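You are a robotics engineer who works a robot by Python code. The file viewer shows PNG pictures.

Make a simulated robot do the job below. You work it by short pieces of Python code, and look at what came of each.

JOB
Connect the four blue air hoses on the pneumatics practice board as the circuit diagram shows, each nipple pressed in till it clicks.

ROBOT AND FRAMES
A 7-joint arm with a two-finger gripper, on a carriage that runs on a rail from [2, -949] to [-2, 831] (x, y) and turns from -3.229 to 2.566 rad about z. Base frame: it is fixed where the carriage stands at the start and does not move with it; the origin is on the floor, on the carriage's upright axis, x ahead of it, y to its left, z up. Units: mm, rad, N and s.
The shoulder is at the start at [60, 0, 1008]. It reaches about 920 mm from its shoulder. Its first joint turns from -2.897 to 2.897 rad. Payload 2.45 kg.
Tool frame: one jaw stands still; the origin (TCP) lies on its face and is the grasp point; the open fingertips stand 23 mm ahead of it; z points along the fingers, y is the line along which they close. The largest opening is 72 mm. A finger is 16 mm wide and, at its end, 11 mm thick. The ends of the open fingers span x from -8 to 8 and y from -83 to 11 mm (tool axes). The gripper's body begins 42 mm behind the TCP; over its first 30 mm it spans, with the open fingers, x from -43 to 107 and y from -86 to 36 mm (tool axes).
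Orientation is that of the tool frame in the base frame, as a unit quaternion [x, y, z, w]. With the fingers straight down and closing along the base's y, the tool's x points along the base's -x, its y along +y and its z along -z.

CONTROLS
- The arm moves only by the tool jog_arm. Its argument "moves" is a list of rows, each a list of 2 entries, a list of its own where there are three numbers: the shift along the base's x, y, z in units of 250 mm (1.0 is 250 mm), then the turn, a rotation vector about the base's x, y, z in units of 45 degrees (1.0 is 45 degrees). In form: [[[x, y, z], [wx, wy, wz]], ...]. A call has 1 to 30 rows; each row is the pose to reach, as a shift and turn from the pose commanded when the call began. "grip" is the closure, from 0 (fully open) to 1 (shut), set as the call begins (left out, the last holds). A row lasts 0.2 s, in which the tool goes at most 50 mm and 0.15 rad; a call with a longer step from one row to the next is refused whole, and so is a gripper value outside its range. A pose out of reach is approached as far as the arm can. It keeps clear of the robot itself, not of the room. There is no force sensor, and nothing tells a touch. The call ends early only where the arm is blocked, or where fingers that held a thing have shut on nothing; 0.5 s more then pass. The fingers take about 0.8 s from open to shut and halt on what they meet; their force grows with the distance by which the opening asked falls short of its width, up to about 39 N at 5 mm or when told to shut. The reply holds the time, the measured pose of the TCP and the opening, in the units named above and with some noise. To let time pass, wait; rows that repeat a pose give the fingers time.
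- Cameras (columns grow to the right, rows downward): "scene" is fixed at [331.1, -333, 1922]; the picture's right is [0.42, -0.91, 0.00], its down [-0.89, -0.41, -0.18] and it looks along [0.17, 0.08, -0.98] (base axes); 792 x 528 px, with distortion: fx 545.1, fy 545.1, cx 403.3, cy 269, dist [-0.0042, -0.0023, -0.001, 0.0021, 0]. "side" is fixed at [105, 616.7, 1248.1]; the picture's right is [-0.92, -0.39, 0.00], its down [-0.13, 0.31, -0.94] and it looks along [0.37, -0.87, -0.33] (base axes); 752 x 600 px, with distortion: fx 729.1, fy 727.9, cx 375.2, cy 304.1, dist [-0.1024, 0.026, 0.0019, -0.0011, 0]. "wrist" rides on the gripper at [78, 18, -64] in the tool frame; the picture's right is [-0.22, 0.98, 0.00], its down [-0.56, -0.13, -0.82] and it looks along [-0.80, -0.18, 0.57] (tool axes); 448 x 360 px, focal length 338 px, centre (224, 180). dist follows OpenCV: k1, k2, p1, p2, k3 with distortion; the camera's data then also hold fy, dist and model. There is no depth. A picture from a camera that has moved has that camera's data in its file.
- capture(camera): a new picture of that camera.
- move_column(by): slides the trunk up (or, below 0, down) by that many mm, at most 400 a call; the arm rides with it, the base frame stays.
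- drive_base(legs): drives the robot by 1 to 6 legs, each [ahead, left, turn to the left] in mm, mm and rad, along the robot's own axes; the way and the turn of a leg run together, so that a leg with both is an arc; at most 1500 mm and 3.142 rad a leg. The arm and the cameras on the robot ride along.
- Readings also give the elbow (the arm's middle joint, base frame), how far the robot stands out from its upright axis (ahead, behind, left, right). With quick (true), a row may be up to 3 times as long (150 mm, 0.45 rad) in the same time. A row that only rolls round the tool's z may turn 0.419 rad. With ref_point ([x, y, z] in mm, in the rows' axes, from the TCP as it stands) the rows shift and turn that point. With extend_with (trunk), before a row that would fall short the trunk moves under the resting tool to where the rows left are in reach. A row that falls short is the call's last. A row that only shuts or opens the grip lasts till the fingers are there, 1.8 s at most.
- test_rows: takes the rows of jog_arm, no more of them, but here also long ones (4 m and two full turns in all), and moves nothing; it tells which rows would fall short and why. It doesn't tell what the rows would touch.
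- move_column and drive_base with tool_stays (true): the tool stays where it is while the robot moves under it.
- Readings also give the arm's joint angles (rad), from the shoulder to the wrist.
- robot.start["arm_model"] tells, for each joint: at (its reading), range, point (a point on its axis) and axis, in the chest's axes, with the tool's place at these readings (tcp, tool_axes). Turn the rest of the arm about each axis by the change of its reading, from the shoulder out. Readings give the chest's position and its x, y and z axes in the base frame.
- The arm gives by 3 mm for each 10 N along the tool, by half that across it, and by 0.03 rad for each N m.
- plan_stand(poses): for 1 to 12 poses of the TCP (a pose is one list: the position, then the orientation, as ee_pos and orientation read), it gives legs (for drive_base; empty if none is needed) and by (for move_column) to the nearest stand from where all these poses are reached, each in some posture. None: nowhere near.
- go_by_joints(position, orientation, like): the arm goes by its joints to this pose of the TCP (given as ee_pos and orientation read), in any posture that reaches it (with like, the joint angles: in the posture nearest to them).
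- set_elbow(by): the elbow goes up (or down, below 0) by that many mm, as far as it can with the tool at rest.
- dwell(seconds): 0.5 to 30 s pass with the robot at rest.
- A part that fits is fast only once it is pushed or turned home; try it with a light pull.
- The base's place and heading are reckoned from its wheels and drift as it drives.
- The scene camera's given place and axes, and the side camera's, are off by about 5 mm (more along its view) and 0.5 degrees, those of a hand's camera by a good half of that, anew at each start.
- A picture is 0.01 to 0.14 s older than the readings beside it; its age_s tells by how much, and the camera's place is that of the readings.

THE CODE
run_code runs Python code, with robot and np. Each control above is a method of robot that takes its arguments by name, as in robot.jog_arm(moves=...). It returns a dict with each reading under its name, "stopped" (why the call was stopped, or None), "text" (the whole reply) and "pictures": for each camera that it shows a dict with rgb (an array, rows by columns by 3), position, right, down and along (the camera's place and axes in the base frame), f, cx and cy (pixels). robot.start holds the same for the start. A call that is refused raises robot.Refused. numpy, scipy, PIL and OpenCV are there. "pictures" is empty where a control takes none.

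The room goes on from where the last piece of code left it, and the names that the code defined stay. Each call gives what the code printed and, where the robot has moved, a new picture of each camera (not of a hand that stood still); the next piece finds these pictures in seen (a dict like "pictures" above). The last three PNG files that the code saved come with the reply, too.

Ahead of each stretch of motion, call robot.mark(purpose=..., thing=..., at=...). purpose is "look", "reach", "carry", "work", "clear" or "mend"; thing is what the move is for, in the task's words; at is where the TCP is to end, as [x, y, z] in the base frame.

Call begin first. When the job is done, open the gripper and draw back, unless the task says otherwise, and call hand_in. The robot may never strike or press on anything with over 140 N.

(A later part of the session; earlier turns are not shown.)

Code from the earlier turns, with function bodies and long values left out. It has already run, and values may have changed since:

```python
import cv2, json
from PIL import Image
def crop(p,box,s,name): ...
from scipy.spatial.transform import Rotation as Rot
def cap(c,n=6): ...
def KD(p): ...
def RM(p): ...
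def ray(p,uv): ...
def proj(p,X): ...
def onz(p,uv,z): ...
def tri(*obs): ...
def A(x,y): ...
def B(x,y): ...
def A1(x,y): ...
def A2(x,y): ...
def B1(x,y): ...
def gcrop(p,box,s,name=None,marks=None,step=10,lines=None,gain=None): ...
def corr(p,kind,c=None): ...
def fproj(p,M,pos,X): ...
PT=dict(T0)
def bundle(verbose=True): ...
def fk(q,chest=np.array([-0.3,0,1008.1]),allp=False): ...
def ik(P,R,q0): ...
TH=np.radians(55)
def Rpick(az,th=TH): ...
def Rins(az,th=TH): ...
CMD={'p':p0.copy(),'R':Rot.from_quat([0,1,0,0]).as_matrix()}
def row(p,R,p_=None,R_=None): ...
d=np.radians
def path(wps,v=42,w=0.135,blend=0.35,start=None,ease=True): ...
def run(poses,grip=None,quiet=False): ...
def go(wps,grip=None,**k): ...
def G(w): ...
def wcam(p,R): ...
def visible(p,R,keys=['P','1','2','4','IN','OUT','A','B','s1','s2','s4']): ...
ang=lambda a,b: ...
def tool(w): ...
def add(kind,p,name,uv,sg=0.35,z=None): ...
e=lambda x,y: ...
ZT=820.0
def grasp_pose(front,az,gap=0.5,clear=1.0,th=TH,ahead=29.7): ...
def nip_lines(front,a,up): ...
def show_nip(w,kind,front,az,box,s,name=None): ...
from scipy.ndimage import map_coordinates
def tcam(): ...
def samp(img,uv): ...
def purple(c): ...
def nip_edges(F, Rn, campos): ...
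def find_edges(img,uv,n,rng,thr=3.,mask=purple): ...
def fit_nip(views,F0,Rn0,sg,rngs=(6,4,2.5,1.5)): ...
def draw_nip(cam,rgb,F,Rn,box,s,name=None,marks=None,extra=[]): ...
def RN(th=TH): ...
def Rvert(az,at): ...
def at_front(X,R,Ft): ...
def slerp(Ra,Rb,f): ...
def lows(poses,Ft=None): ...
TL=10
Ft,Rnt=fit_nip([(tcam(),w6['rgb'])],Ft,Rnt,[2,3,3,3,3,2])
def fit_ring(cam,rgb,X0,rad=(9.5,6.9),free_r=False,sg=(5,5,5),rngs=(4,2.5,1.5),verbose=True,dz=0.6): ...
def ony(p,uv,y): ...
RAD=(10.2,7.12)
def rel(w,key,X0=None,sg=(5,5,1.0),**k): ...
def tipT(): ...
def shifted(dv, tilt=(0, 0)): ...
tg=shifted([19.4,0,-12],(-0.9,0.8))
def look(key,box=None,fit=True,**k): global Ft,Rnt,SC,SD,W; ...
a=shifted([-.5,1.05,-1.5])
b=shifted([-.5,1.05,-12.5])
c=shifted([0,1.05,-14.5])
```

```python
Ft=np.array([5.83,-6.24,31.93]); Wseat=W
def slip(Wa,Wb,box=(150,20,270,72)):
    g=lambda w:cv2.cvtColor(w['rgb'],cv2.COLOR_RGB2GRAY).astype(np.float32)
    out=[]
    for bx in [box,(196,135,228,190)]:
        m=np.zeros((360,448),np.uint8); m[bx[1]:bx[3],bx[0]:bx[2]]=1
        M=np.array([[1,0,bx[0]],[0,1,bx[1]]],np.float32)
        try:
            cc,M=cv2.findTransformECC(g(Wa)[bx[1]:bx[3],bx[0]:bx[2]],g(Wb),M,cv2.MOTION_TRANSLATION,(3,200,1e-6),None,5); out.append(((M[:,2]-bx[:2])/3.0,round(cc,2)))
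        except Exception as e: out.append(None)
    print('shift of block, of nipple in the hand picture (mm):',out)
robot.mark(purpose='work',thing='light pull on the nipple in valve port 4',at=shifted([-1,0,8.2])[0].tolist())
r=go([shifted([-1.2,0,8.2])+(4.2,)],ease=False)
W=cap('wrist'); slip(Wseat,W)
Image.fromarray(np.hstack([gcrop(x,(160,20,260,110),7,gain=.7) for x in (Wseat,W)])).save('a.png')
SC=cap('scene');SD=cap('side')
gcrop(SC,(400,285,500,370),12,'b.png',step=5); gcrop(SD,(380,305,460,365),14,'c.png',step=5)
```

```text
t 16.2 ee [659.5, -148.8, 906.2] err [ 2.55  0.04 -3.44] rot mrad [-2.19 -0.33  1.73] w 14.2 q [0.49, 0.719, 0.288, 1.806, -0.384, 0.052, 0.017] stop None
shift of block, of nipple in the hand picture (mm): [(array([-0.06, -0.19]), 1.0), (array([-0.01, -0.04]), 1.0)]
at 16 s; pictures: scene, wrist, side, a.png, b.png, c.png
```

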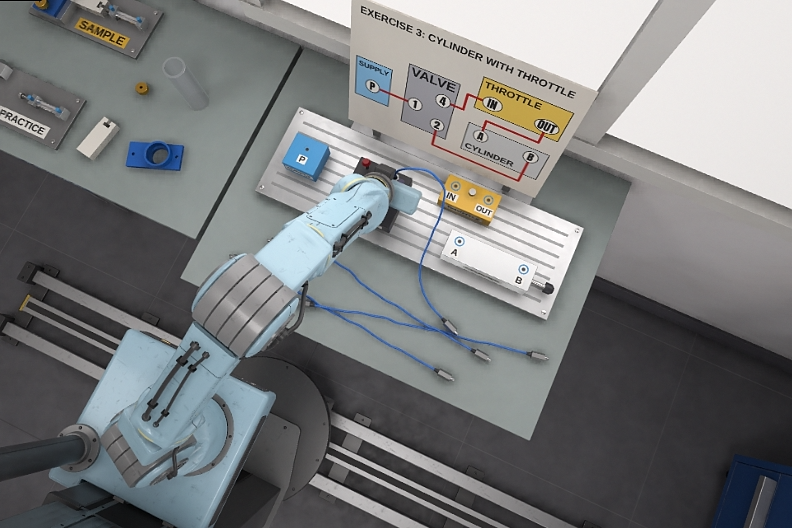

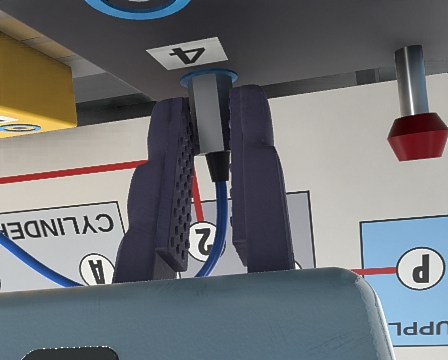

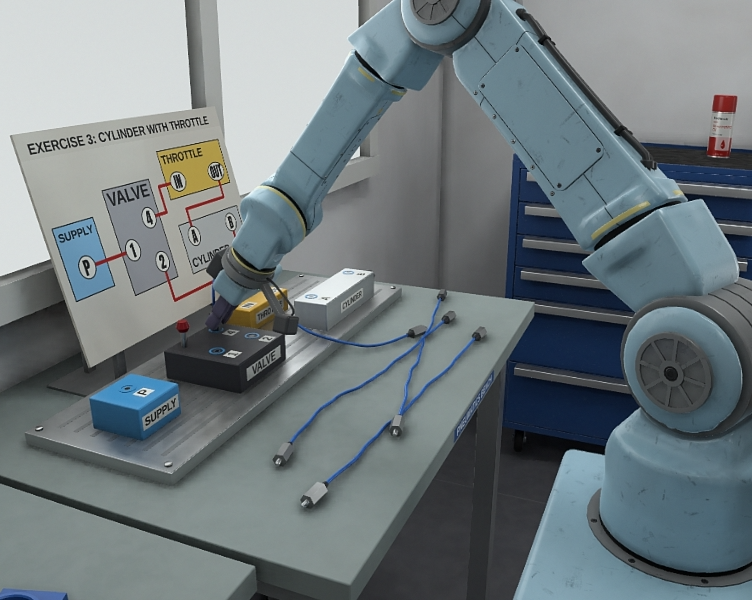

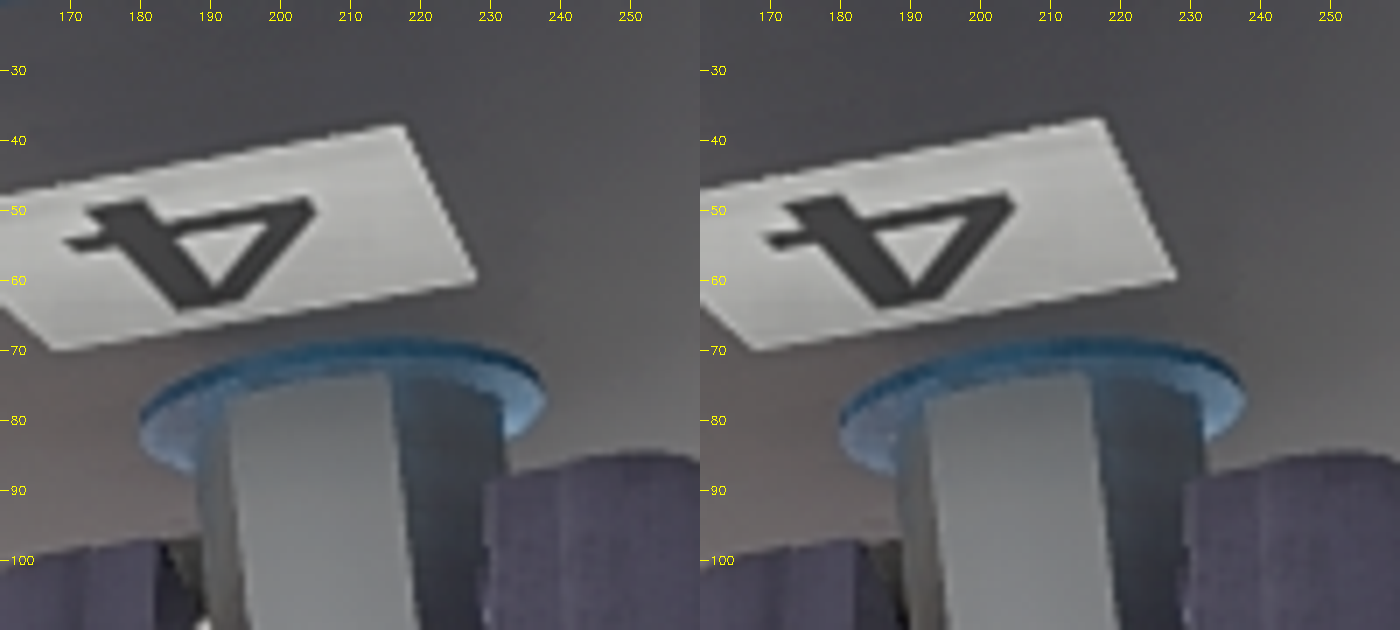

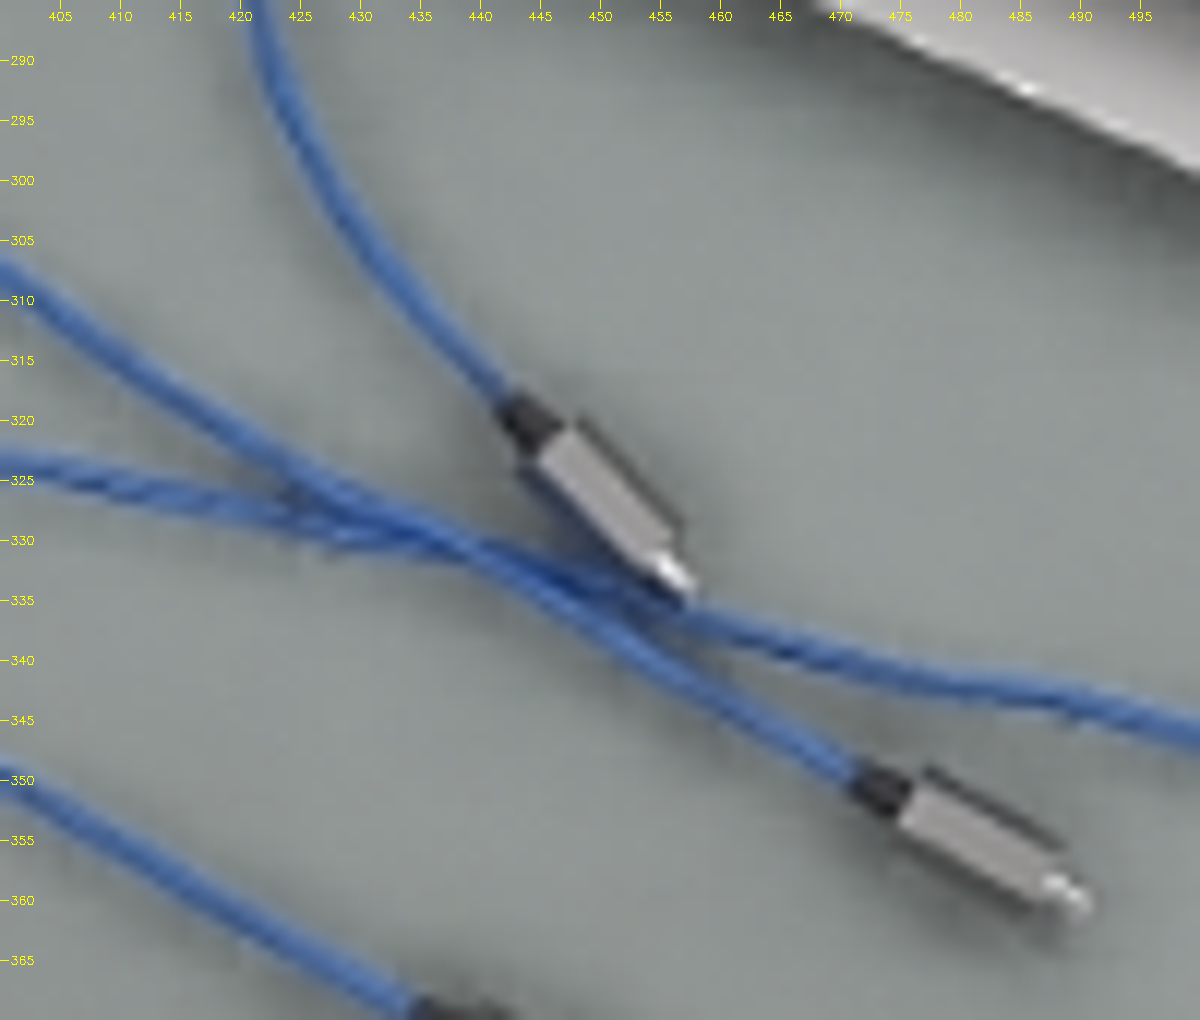

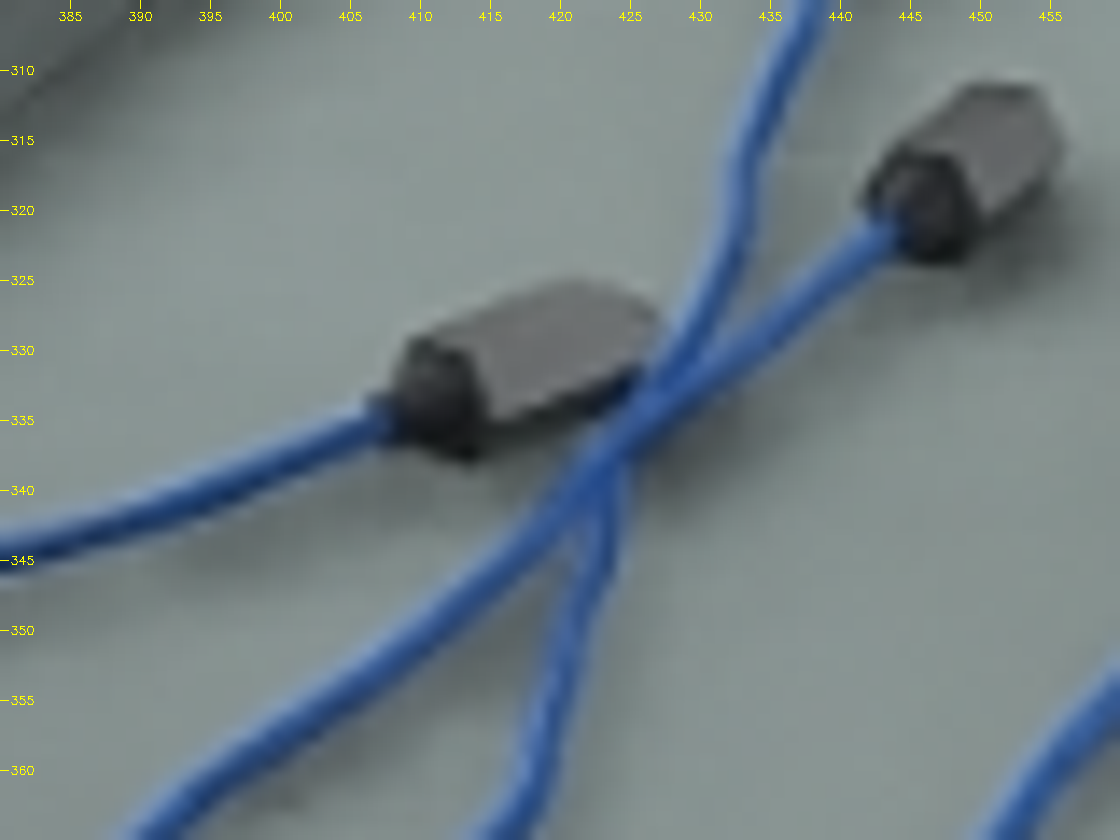

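```python
OFF=(b[0]+b[1]@tipT())-PT['4']; OFF[2]=0.6; print('OFF',OFF)
def RNw(az): 
    a=np.array([np.cos(az),np.sin(az),0]);u=np.array([0,0,1.]); return np.array([np.cross(a,u),a,u]).T
def locate(uv_rear,uv_tip,side=True,z=None,name='a.png'):
    z=ZT+7 if z is None else z
    c=corr(SC,'scene'); a=onz(c,uv_rear,z); t=onz(c,uv_tip,z); az=np.arctan2(*(t-a)[[1,0]]); Rn=RNw(az); F=(a+t)/2+Rn[:,1]*13
    print('len',np.linalg.norm(t-a),F,np.degrees(az))
    views=[(c,SC['rgb'])]+([(corr(SD,'side'),SD['rgb'])] if side else [])
    F,Rn=fit_nip(views,F,Rn,[1,1,.3,1,2,3],rngs=(1.5,1,1)); az=np.arctan2(Rn[1,1],Rn[0,1]); print(F,np.degrees(az))
    ims=[]
    for cam,rgb in views:
        u=proj(cam,F-13*Rn[:,1])[0].astype(int); ims.append(draw_nip(cam,rgb,F,Rn,(u[0]-25,u[1]-25,u[0]+25,u[1]+25),14))
    Image.fromarray(np.hstack(ims)).save(name)
    return F,az
def hose3d(uvs):
    c=corr(SC,'scene');s=corr(SD,'side'); im=SD['rgb'].astype(float); bl=im[...,2]-im[...,1]*1.25-im[...,0]*.2
    for uv in uvs:
        zs=np.arange(820,1100,1.); X=np.array([onz(c,uv,z) for z in zs]); u=proj(s,X); v=map_coordinates(bl,[u[:,1]-.5,u[:,0]-.5],order=1)
        pk=[i for i in range(1,len(zs)-1) if v[i]>8 and v[i]==v[max(0,i-5):i+6].max()]
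        print(uv,[X[i].round().astype(int).tolist() for i in pk])
F,az=locate((441.8,318),(458,334.6))
hose3d([(400,173),(420,170),(437,180),(443,200),(437,220),(428,245),(421,270),(424,295)])
def pregrasp(F,az,h=40,back=12,th=TH):
    gp,gR=grasp_pose(F,az,th=th); return (gp+[-back*np.cos(az),-back*np.sin(az),h],gR)
def back_out(dist=45,side=2.5): return (CMD['p']-CMD['R'][:,2]*dist+CMD['R'][:,1]*side,CMD['R'])
pre=pregrasp(F,az); bo=back_out(50)
wps=[bo+(25,),(np.array([540,-230,985.]),slerp(CMD['R'],pre[1],.45)),pre]
pp=path(wps); lows(pp)
```

```text
OFF [-3.37  1.25  0.6 ]
len 46.44119766152804 [ 452.58 -389.09  827.  ] -111.54006324037518
nip fit [ 0.31  1.22 -0.41  0.31  0.88 -0.84] n [72, 62] med 0.0783736539572184
[ 451.84 -390.11  826.59] -112.37834034722842
(400, 173) [[679, -165, 922]]
(420, 170) [[703, -197, 918]]
(437, 180) []
(443, 200) []
(437, 220) []
(428, 245) [[588, -269, 846]]
(421, 270) [[537, -277, 834]]
(424, 295) [[494, -303, 826]]
[ 648. -148.  922.] {'ftip': [655, -137, 898], 'body': [605, -111, 941], 'box': [656, -127, 985], 'cam': [547, -112, 913]}
[ 634. -147.  941.] {'ftip': [641, -136, 918], 'body': [590, -110, 961], 'box': [642, -125, 1005], 'cam': [532, -111, 933]}
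[ 620. -153.  953.] {'ftip': [625, -144, 929], 'body': [576, -118, 974], 'box': [630, -129, 1016], 'cam': [517, -122, 949]}
[ 606. -167.  959.] {'ftip': [608, -158, 934], 'body': [562, -132, 982], 'box': [621, -138, 1018], 'cam': [501, -141, 963]}
[ 592. -180.  964.] {'ftip': [591, -173, 939], 'body': [548, -147, 990], 'box': [610, -147, 1020], 'cam': [486, -161, 977]}
[ 578. -193.  970.] {'ftip': [574, -188, 944], 'body': [535, -161, 997], 'box': [599, -155, 1022], 'cam': [473, -180, 992]}
[ 564. -207.  975.] {'ftip': [558, -203, 950], 'body': [522, -176, 1005], 'box': [588, -164, 1022], 'cam': [461, -198, 1007]}
[ 551. -220.  981.] {'ftip': [541, -219, 956], 'body': [509, -190, 1013], 'box': [575, -173, 1022], 'cam': [450, -216, 1022]}
[ 538. -234.  980.] {'ftip': [540, -227, 954], 'body': [539, -181, 1009], 'box': [563, -183, 1016], 'cam': [442, -233, 1031]}
[ 527. -249.  968.] {'ftip': [526, -244, 942], 'body': [527, -194, 993], 'box': [552, -194, 998], 'cam': [437, -251, 1028]}
[ 517. -264.  955.] {'ftip': [513, -261, 929], 'body': [516, -208, 976], 'box': [541, -206, 979], 'cam': [433, -267, 1023]}
[ 506. -280.  941.] {'ftip': [500, -278, 915], 'body': [504, -222, 959], 'box': [529, -218, 959], 'cam': [430, -283, 1018]}
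[ 496. -295.  928.] {'ftip': [487, -296, 903], 'body': [491, -236, 942], 'box': [516, -231, 940], 'cam': [428, -298, 1012]}
[ 486. -310.  914.] {'ftip': [475, -313, 890], 'body': [478, -251, 926], 'box': [502, -245, 920], 'cam': [426, -312, 1005]}
[ 475. -325.  901.] {'ftip': [462, -331, 878], 'body': [465, -267, 909], 'box': [488, -259, 901], 'cam': [425, -324, 997]}
[ 465. -341.  887.] {'ftip': [450, -348, 867], 'body': [452, -282, 893], 'box': [473, -274, 882], 'cam': [424, -336, 988]}
[ 460. -348.  881.] {'ftip': [444, -357, 861], 'body': [445, -290, 885], 'box': [503, -297, 873], 'cam': [464, -329, 982]}
at 16 s; pictures: a.png
```

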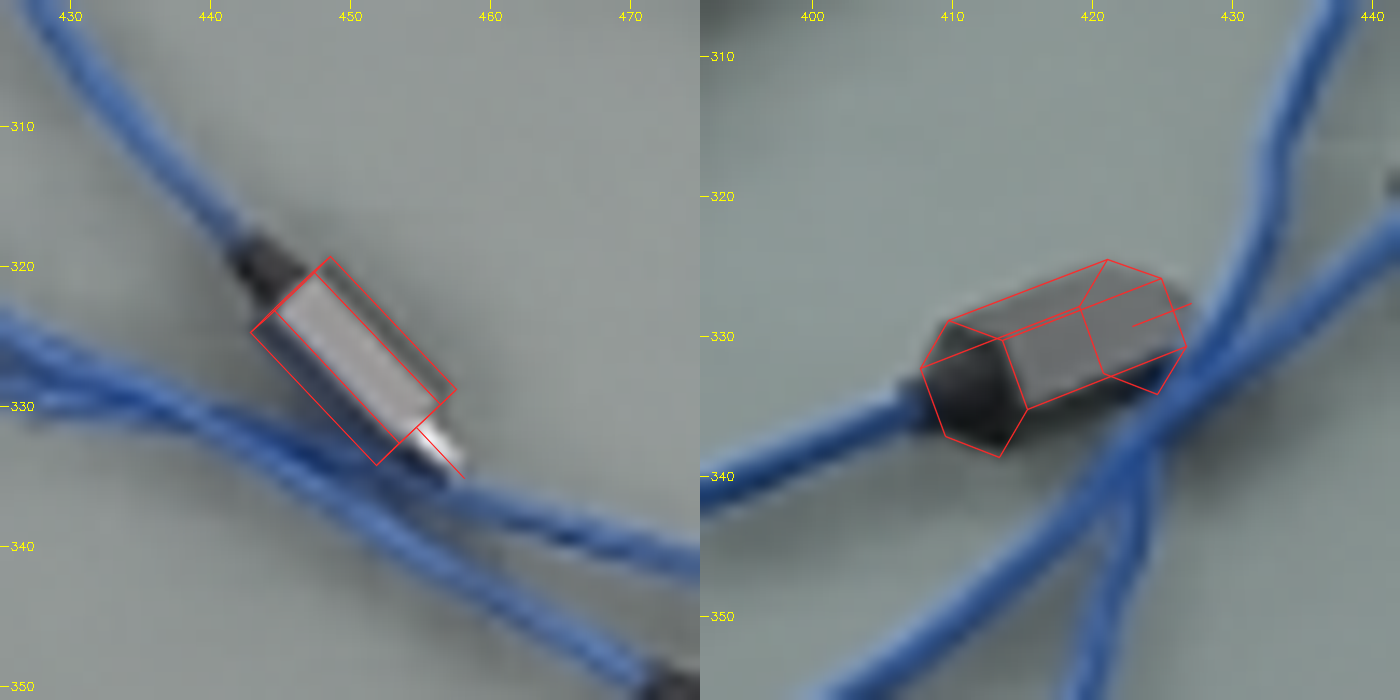

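```python
def release(thing,w=30):
    h=-CMD['R'][:,0].copy();h[2]=0;h/=np.linalg.norm(h)
    robot.mark(purpose='clear',thing=thing,at=back_out(50)[0].tolist())
    r=run([(CMD['p']+[0,0,-2.5]+h*1.0+CMD['R'][:,1]*1.0,CMD['R'])],grip=G(w))
    if r['grip_width']<19: r=robot.dwell(seconds=0.5); print('waited',r['grip_width'])
def see_nip(F,az,name='a.png',sg=(3,3,.7,1,2,3),rngs=(8,5,2.5,1.5)):
    global W,SD,SC
    W=cap('wrist');SD=cap('side');SC=cap('scene'); cw=corr(W,'wrist')
    F2,Rn=fit_nip([(cw,W['rgb'])],F,RNw(az),sg,rngs=rngs); az2=np.arctan2(Rn[1,1],Rn[0,1]); p,R=tool(W)
    print('F',F2,'az',np.degrees(az2),'tool-cmd',p-CMD['p'],'F in cmd frame',F2-(p-CMD['p']),'in tool',R.T@(F2-p))
    draw_nip(cw,W['rgb'],F2,Rn,(110,10,310,190),6,name)
    return F2-(p-CMD['p']),az2
release('first hose nipple in valve port 4')
pre=pregrasp(F,az,h=30,back=12); pre=(pre[0]+4*pre[1][:,1],pre[1])
robot.mark(purpose='reach',thing='other nipple of the first blue hose',at=grasp_pose(F,az)[0].tolist())
r=go([back_out(50,2)+(25,),(np.array([540,-230,965.]),slerp(CMD['R'],pre[1],.45)),pre])
F2,az2=see_nip(F,az)
gcrop(SD,(160,200,500,420),4,'b.png',step=20)
```

```text
t 16.9 ee [657.6, -148.5, 908.3] err [-0.35 -0.67  1.18] rot mrad [-0.28 -0.33  2.34] w 30.4 q [0.489, 0.717, 0.288, 1.805, -0.384, 0.056, 0.016] stop None
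t 20.8 ee [456.1, -349.0, 869.8] err [ 0.02 -2.24 -0.95] rot mrad [ 3.09 -2.58 -1.71] w 30.4 q [0.37, 0.838, -0.091, 1.866, -1.571, 1.108, -0.848] stop None
nip fit [ 1.7  -2.07  1.07  0.07  0.38 -0.12] n [78] med 0.11800341121209448
F [ 451.06 -387.55  827.65] az -112.49991080304731 tool-cmd [0.72 0.19 0.84] F in cmd frame [ 450.34 -387.74  826.82] in tool [-12.74 -10.44  58.06]
at 21 s; pictures: scene, wrist, side, a.png, b.png
```

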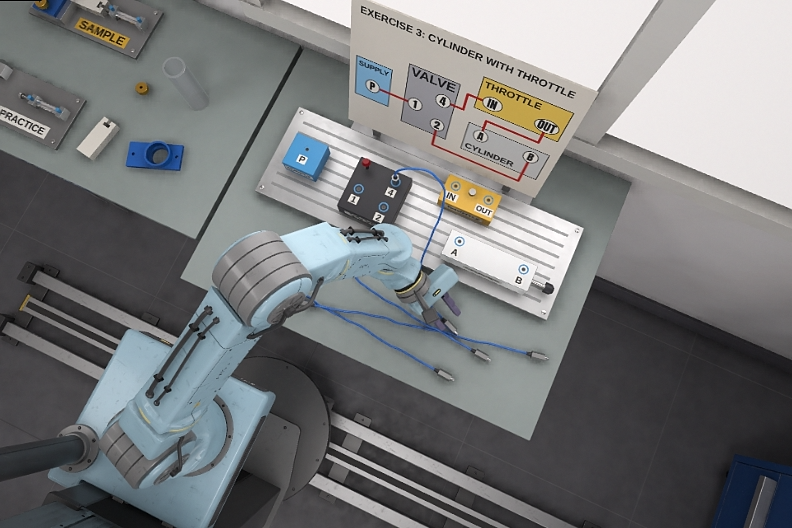

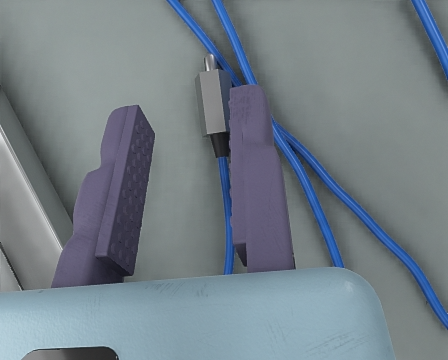

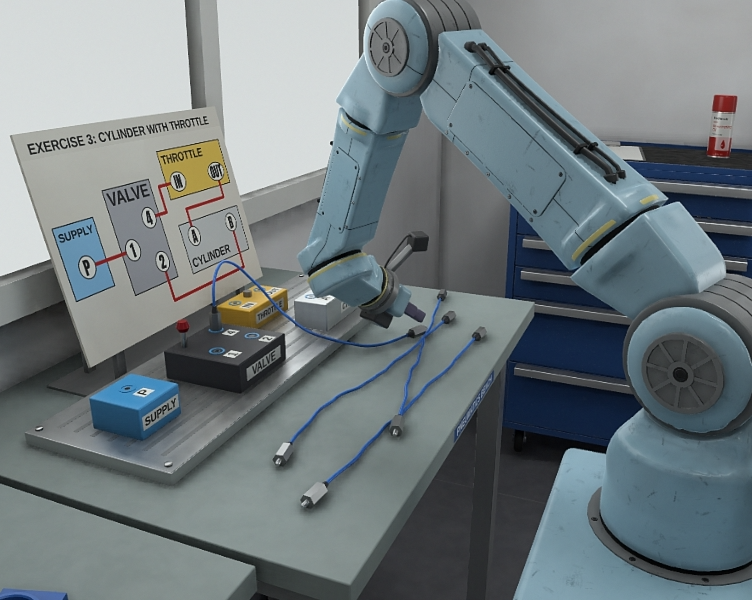

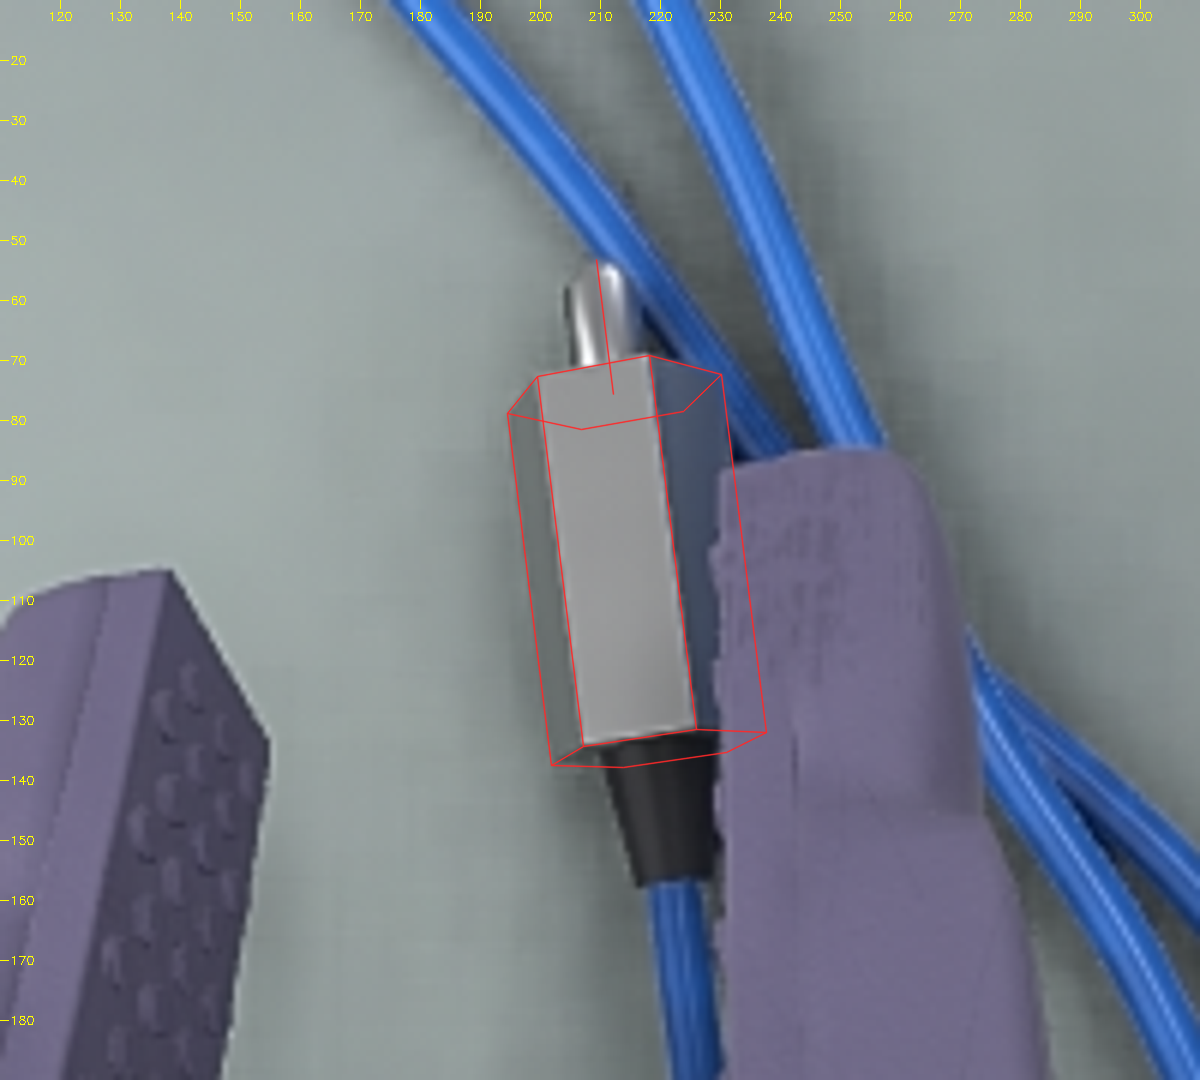

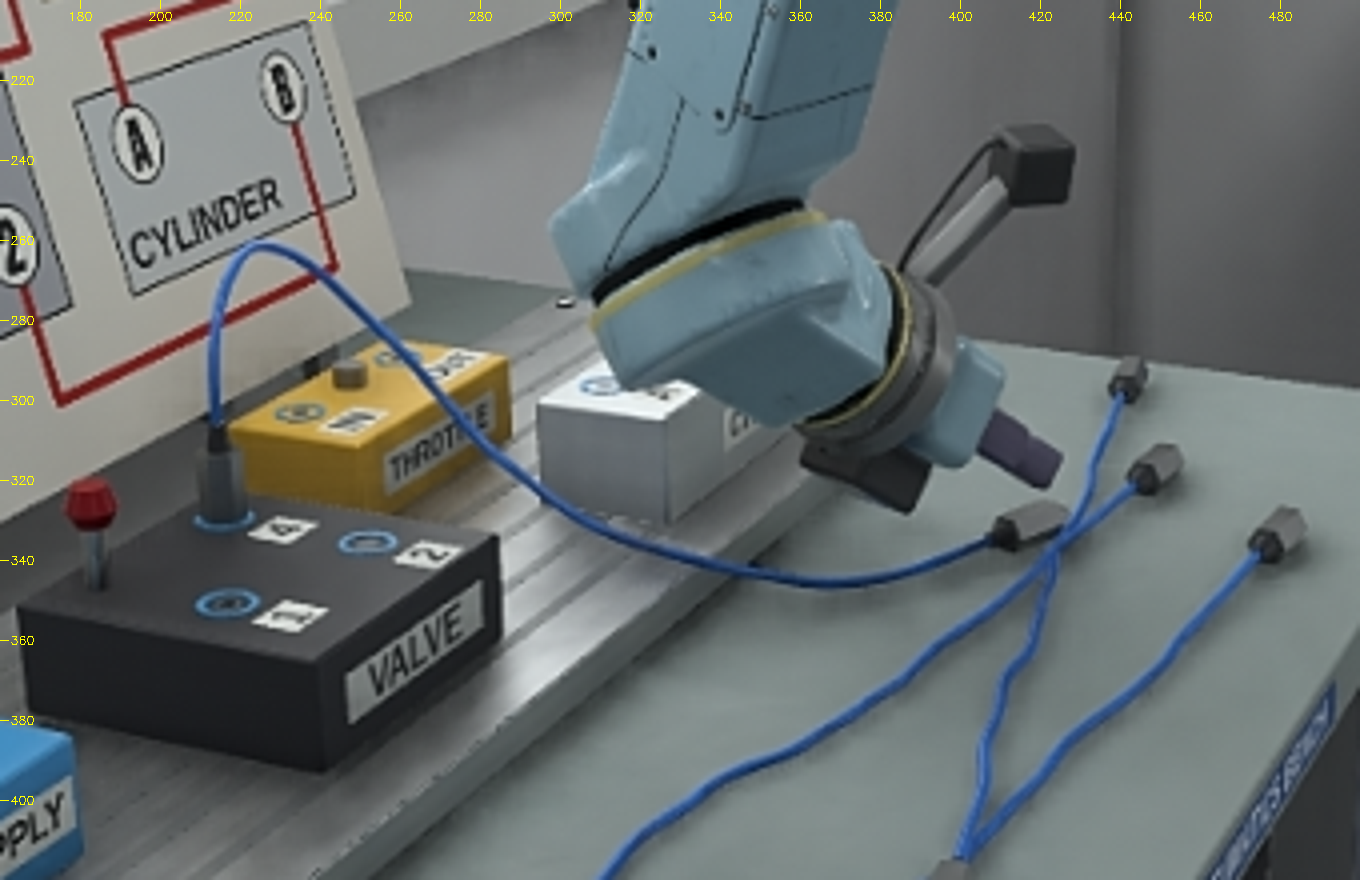

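```python
gp,gR=grasp_pose(F2,az2,gap=0.2,ahead=30.3,clear=1.0); av=np.array([np.cos(az2),np.sin(az2),0])
r=go([(gp-11*av+[0,0,10]+0.8*gR[:,1],gR,20),(gp-10*av+[0,0,0.5]+0.3*gR[:,1],gR,8),(gp,gR,7)],blend=.15)
F3,az3=see_nip(F2,az2)
```

```text
t 22.0 ee [453.0, -357.4, 841.2] err [-1.29 -0.82  0.45] rot mrad [ 3.33 -1.4  -3.33] w 30.4 q [0.382, 0.904, -0.101, 1.845, -1.595, 1.073, -0.787] stop None
nip fit [-1.3   0.02  0.43 -0.08  0.19 -0.25] n [75] med 0.09276106846370788
F [ 451.53 -388.26  827.25] az -112.74870248196899 tool-cmd [ 1.27 -0.04  0.25] F in cmd frame [ 450.26 -388.23  827.  ] in tool [ 6.58 -8.44 33.04]
at 22 s; pictures: scene, wrist, side, a.png
```

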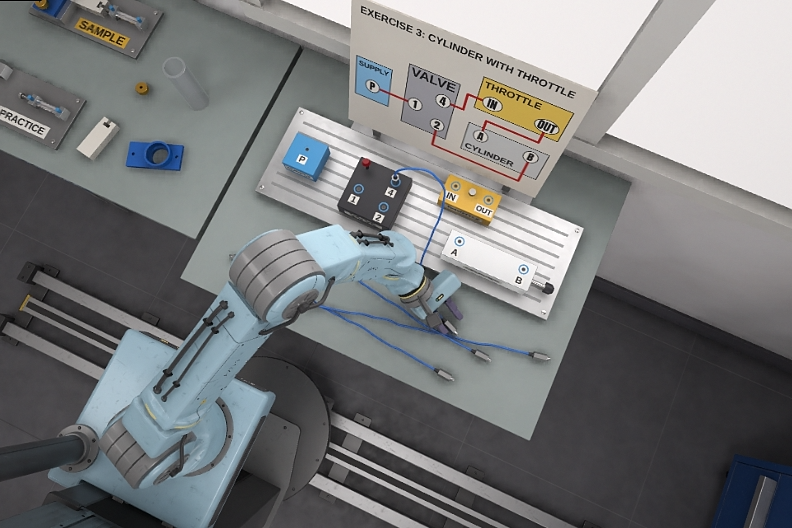

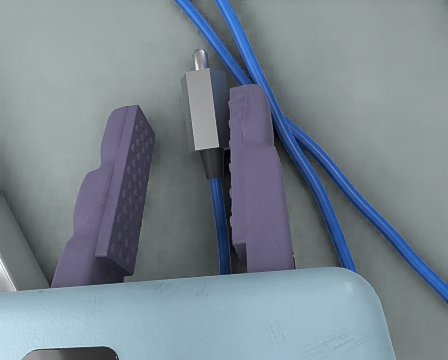

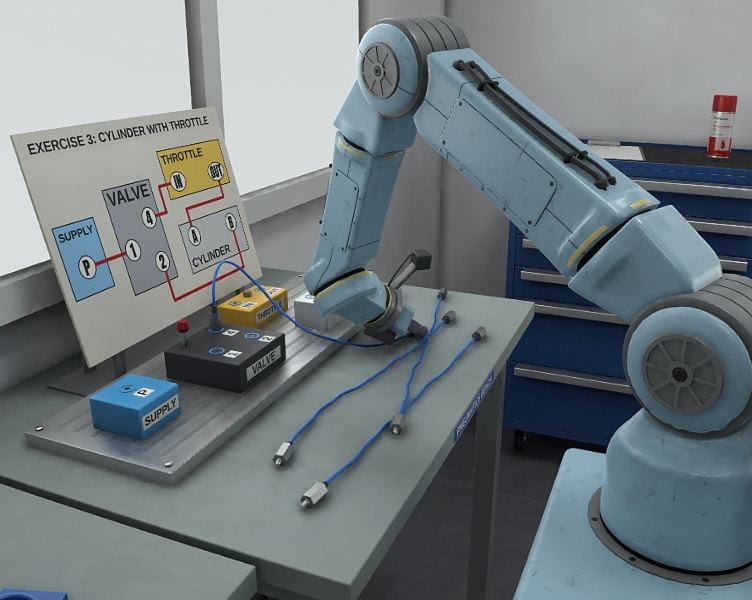

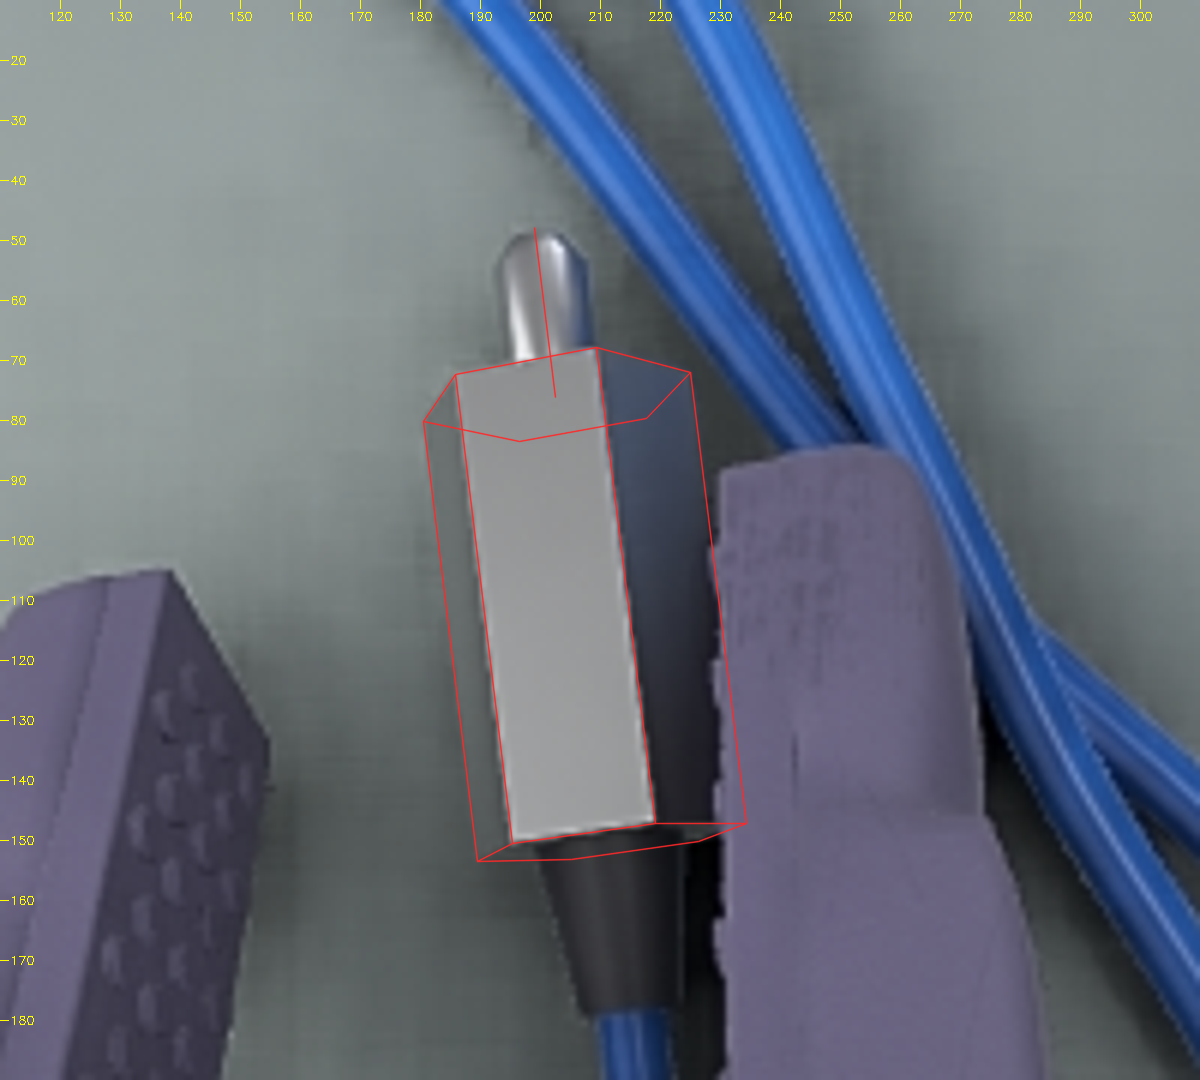

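```python
def close_on():
    global Ft,Rnt,W
    r=run([(CMD['p'],CMD['R'])],grip=1.0); W=cap('wrist')
    Ft,Rnt=fit_nip([(tcam(),W['rgb'])],np.array([6.1,-6.3,32.4]),RN(),[2,3,1,1,3,2]); print('Ft',Ft,Rnt[:,1])
    draw_nip(tcam(),W['rgb'],Ft,Rnt,(160,40,260,190),5,'c.png')
    return 12.5<r['grip_width']<16.5
ok=close_on()
Ri=Rvert(0,Rnt[:,1]); Fw=CMD['p']+CMD['R']@Ft; Rg=CMD['R']
wps=[at_front(Fw+[8,4,35],Rg,Ft)+(25,),at_front([565,-340,935],slerp(Rg,Ri,.55),Ft),at_front([665,-283,922],slerp(Rg,Ri,.95),Ft),at_front(PT['IN']+OFF+[-12,0,20],Ri,Ft)+(20,)]
lows(path(wps),Ft)
if ok:
    robot.mark(purpose='carry',thing='first hose nipple to throttle IN',at=at_front(PT['IN'],Ri,Ft)[0].tolist())
    r=go(wps[:2])
```

```text
t 22.8 ee [453.1, -357.3, 841.0] err [-1.19 -0.72  0.25] rot mrad [ 1.1   3.6  -0.91] w 14.1 q [0.377, 0.908, -0.105, 1.843, -1.593, 1.08, -0.794] stop None
nip fit [-0.1   1.04  0.33 -0.29  1.91 -0.22] n [54] med 0.13924396807601336
Ft [ 6.97 -6.4  33.07] [0.57 0.   0.82]
[ 452. -386.  842.] {'ftip': [442, -364, 836], 'body': [443, -297, 860], 'box': [501, -303, 848], 'cam': [462, -336, 957]}
[ 459. -383.  862.] {'ftip': [450, -360, 856], 'body': [451, -293, 881], 'box': [473, -285, 870], 'cam': [426, -346, 977]}
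[ 471. -378.  873.] {'ftip': [464, -354, 867], 'body': [467, -289, 896], 'box': [490, -282, 887], 'cam': [431, -346, 987]}
[ 485. -372.  882.] {'ftip': [480, -348, 877], 'body': [484, -285, 911], 'box': [507, -279, 905], 'cam': [435, -345, 993]}
[ 499. -367.  891.] {'ftip': [495, -342, 887], 'body': [500, -282, 926], 'box': [525, -276, 922], 'cam': [440, -343, 999]}
[ 513. -361.  900.] {'ftip': [511, -336, 898], 'body': [516, -279, 941], 'box': [541, -275, 940], 'cam': [445, -340, 1003]}
[ 527. -355.  910.] {'ftip': [528, -330, 909], 'body': [531, -276, 956], 'box': [557, -274, 958], 'cam': [451, -336, 1007]}
[ 542. -349.  920.] {'ftip': [544, -324, 921], 'body': [546, -273, 971], 'box': [572, -273, 976], 'cam': [458, -331, 1010]}
[ 557. -343.  929.] {'ftip': [561, -318, 933], 'body': [561, -271, 986], 'box': [586, -273, 993], 'cam': [466, -325, 1013]}
[ 574. -335.  933.] {'ftip': [578, -311, 938], 'body': [576, -267, 995], 'box': [600, -271, 1004], 'cam': [476, -315, 1008]}
[ 591. -324.  931.] {'ftip': [582, -307, 936], 'body': [548, -280, 993], 'box': [614, -267, 1007], 'cam': [488, -303, 997]}
[ 609. -314.  928.] {'ftip': [601, -297, 934], 'body': [563, -270, 988], 'box': [628, -263, 1010], 'cam': [501, -290, 985]}
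[ 627. -304.  926.] {'ftip': [619, -287, 932], 'body': [578, -261, 984], 'box': [641, -260, 1013], 'cam': [515, -276, 974]}
[ 645. -294.  924.] {'ftip': [638, -276, 930], 'body': [593, -251, 980], 'box': [653, -256, 1015], 'cam': [531, -261, 963]}
[ 663. -284.  921.] {'ftip': [656, -267, 928], 'body': [608, -242, 975], 'box': [664, -252, 1014], 'cam': [548, -247, 952]}
[ 679. -278.  911.] {'ftip': [673, -261, 919], 'body': [624, -236, 964], 'box': [677, -249, 1005], 'cam': [564, -238, 938]}
[ 695. -273.  899.] {'ftip': [688, -255, 907], 'body': [639, -230, 951], 'box': [691, -245, 994], 'cam': [580, -231, 924]}
[ 703. -270.  893.] {'ftip': [696, -252, 901], 'body': [646, -227, 945], 'box': [698, -243, 988], 'cam': [588, -227, 917]}
t 25.5 ee [566.7, -323.5, 964.0] err [ 0.09 -0.75 -0.71] rot mrad [ 1.74 -3.01 -1.18] w 14.1 q [0.71, 0.703, 0.326, 1.515, -0.833, 1.009, -0.899] stop None
at 26 s; pictures: scene, wrist, side, c.png
```

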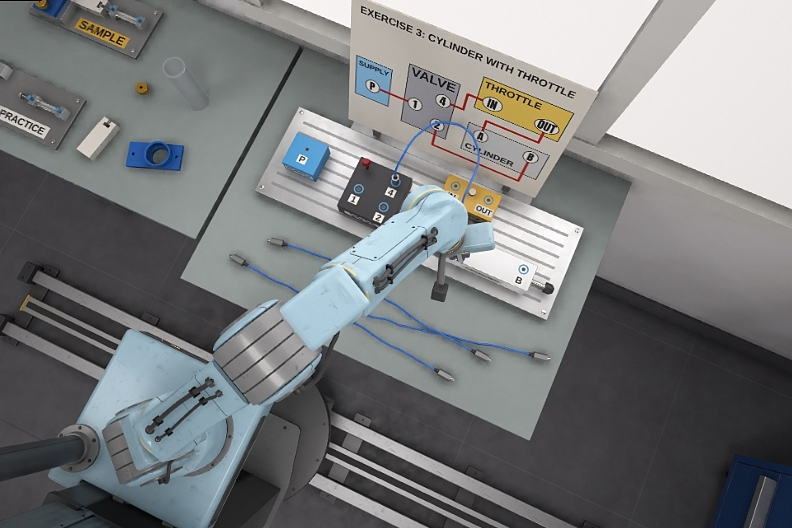

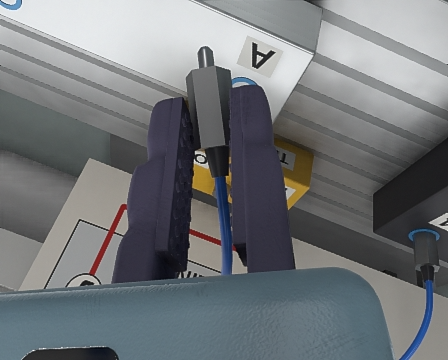

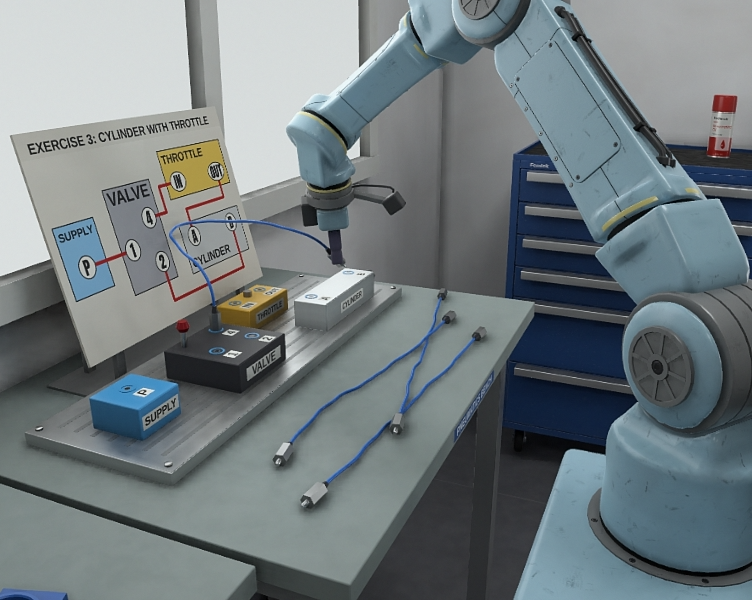

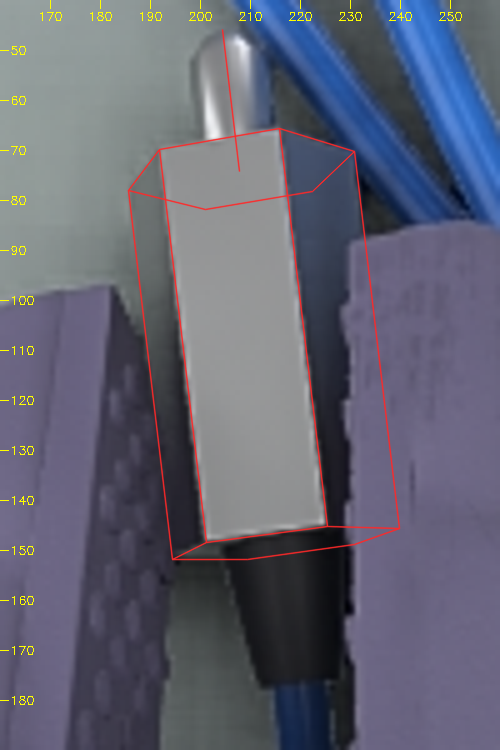

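```python
r=go(wps[2:])
dv=look('IN',X0=PT['IN']+[-3,1.5,.5],rngs=(8,4,2.5,1.5))
```

```text
t 28.0 ee [689.5, -264.4, 924.7] err [-0.27 -1.03  0.39] rot mrad [-2.5   0.26  0.11] w 14.1 q [0.757, 0.864, 0.496, 1.487, -0.37, 0.365, -0.379] stop None
nip fit [-0.08  0.02  0.07  0.45 -0.13  0.16] n [57] med 0.09211751358456235
Ft [ 7.03 -6.48 33.04] [0.58 0.   0.82]
ring [ 0.63 -0.76 -0.85 10.2   7.12] [72, 72] med 0.27
port [ 715.87 -270.39  872.23] tip [ 702.68 -271.07  883.03] port-tip [ 13.19   0.68 -10.8 ] axis [-0.54 -0.32]
at 28 s; pictures: scene, wrist, side, a.png, b.png
```

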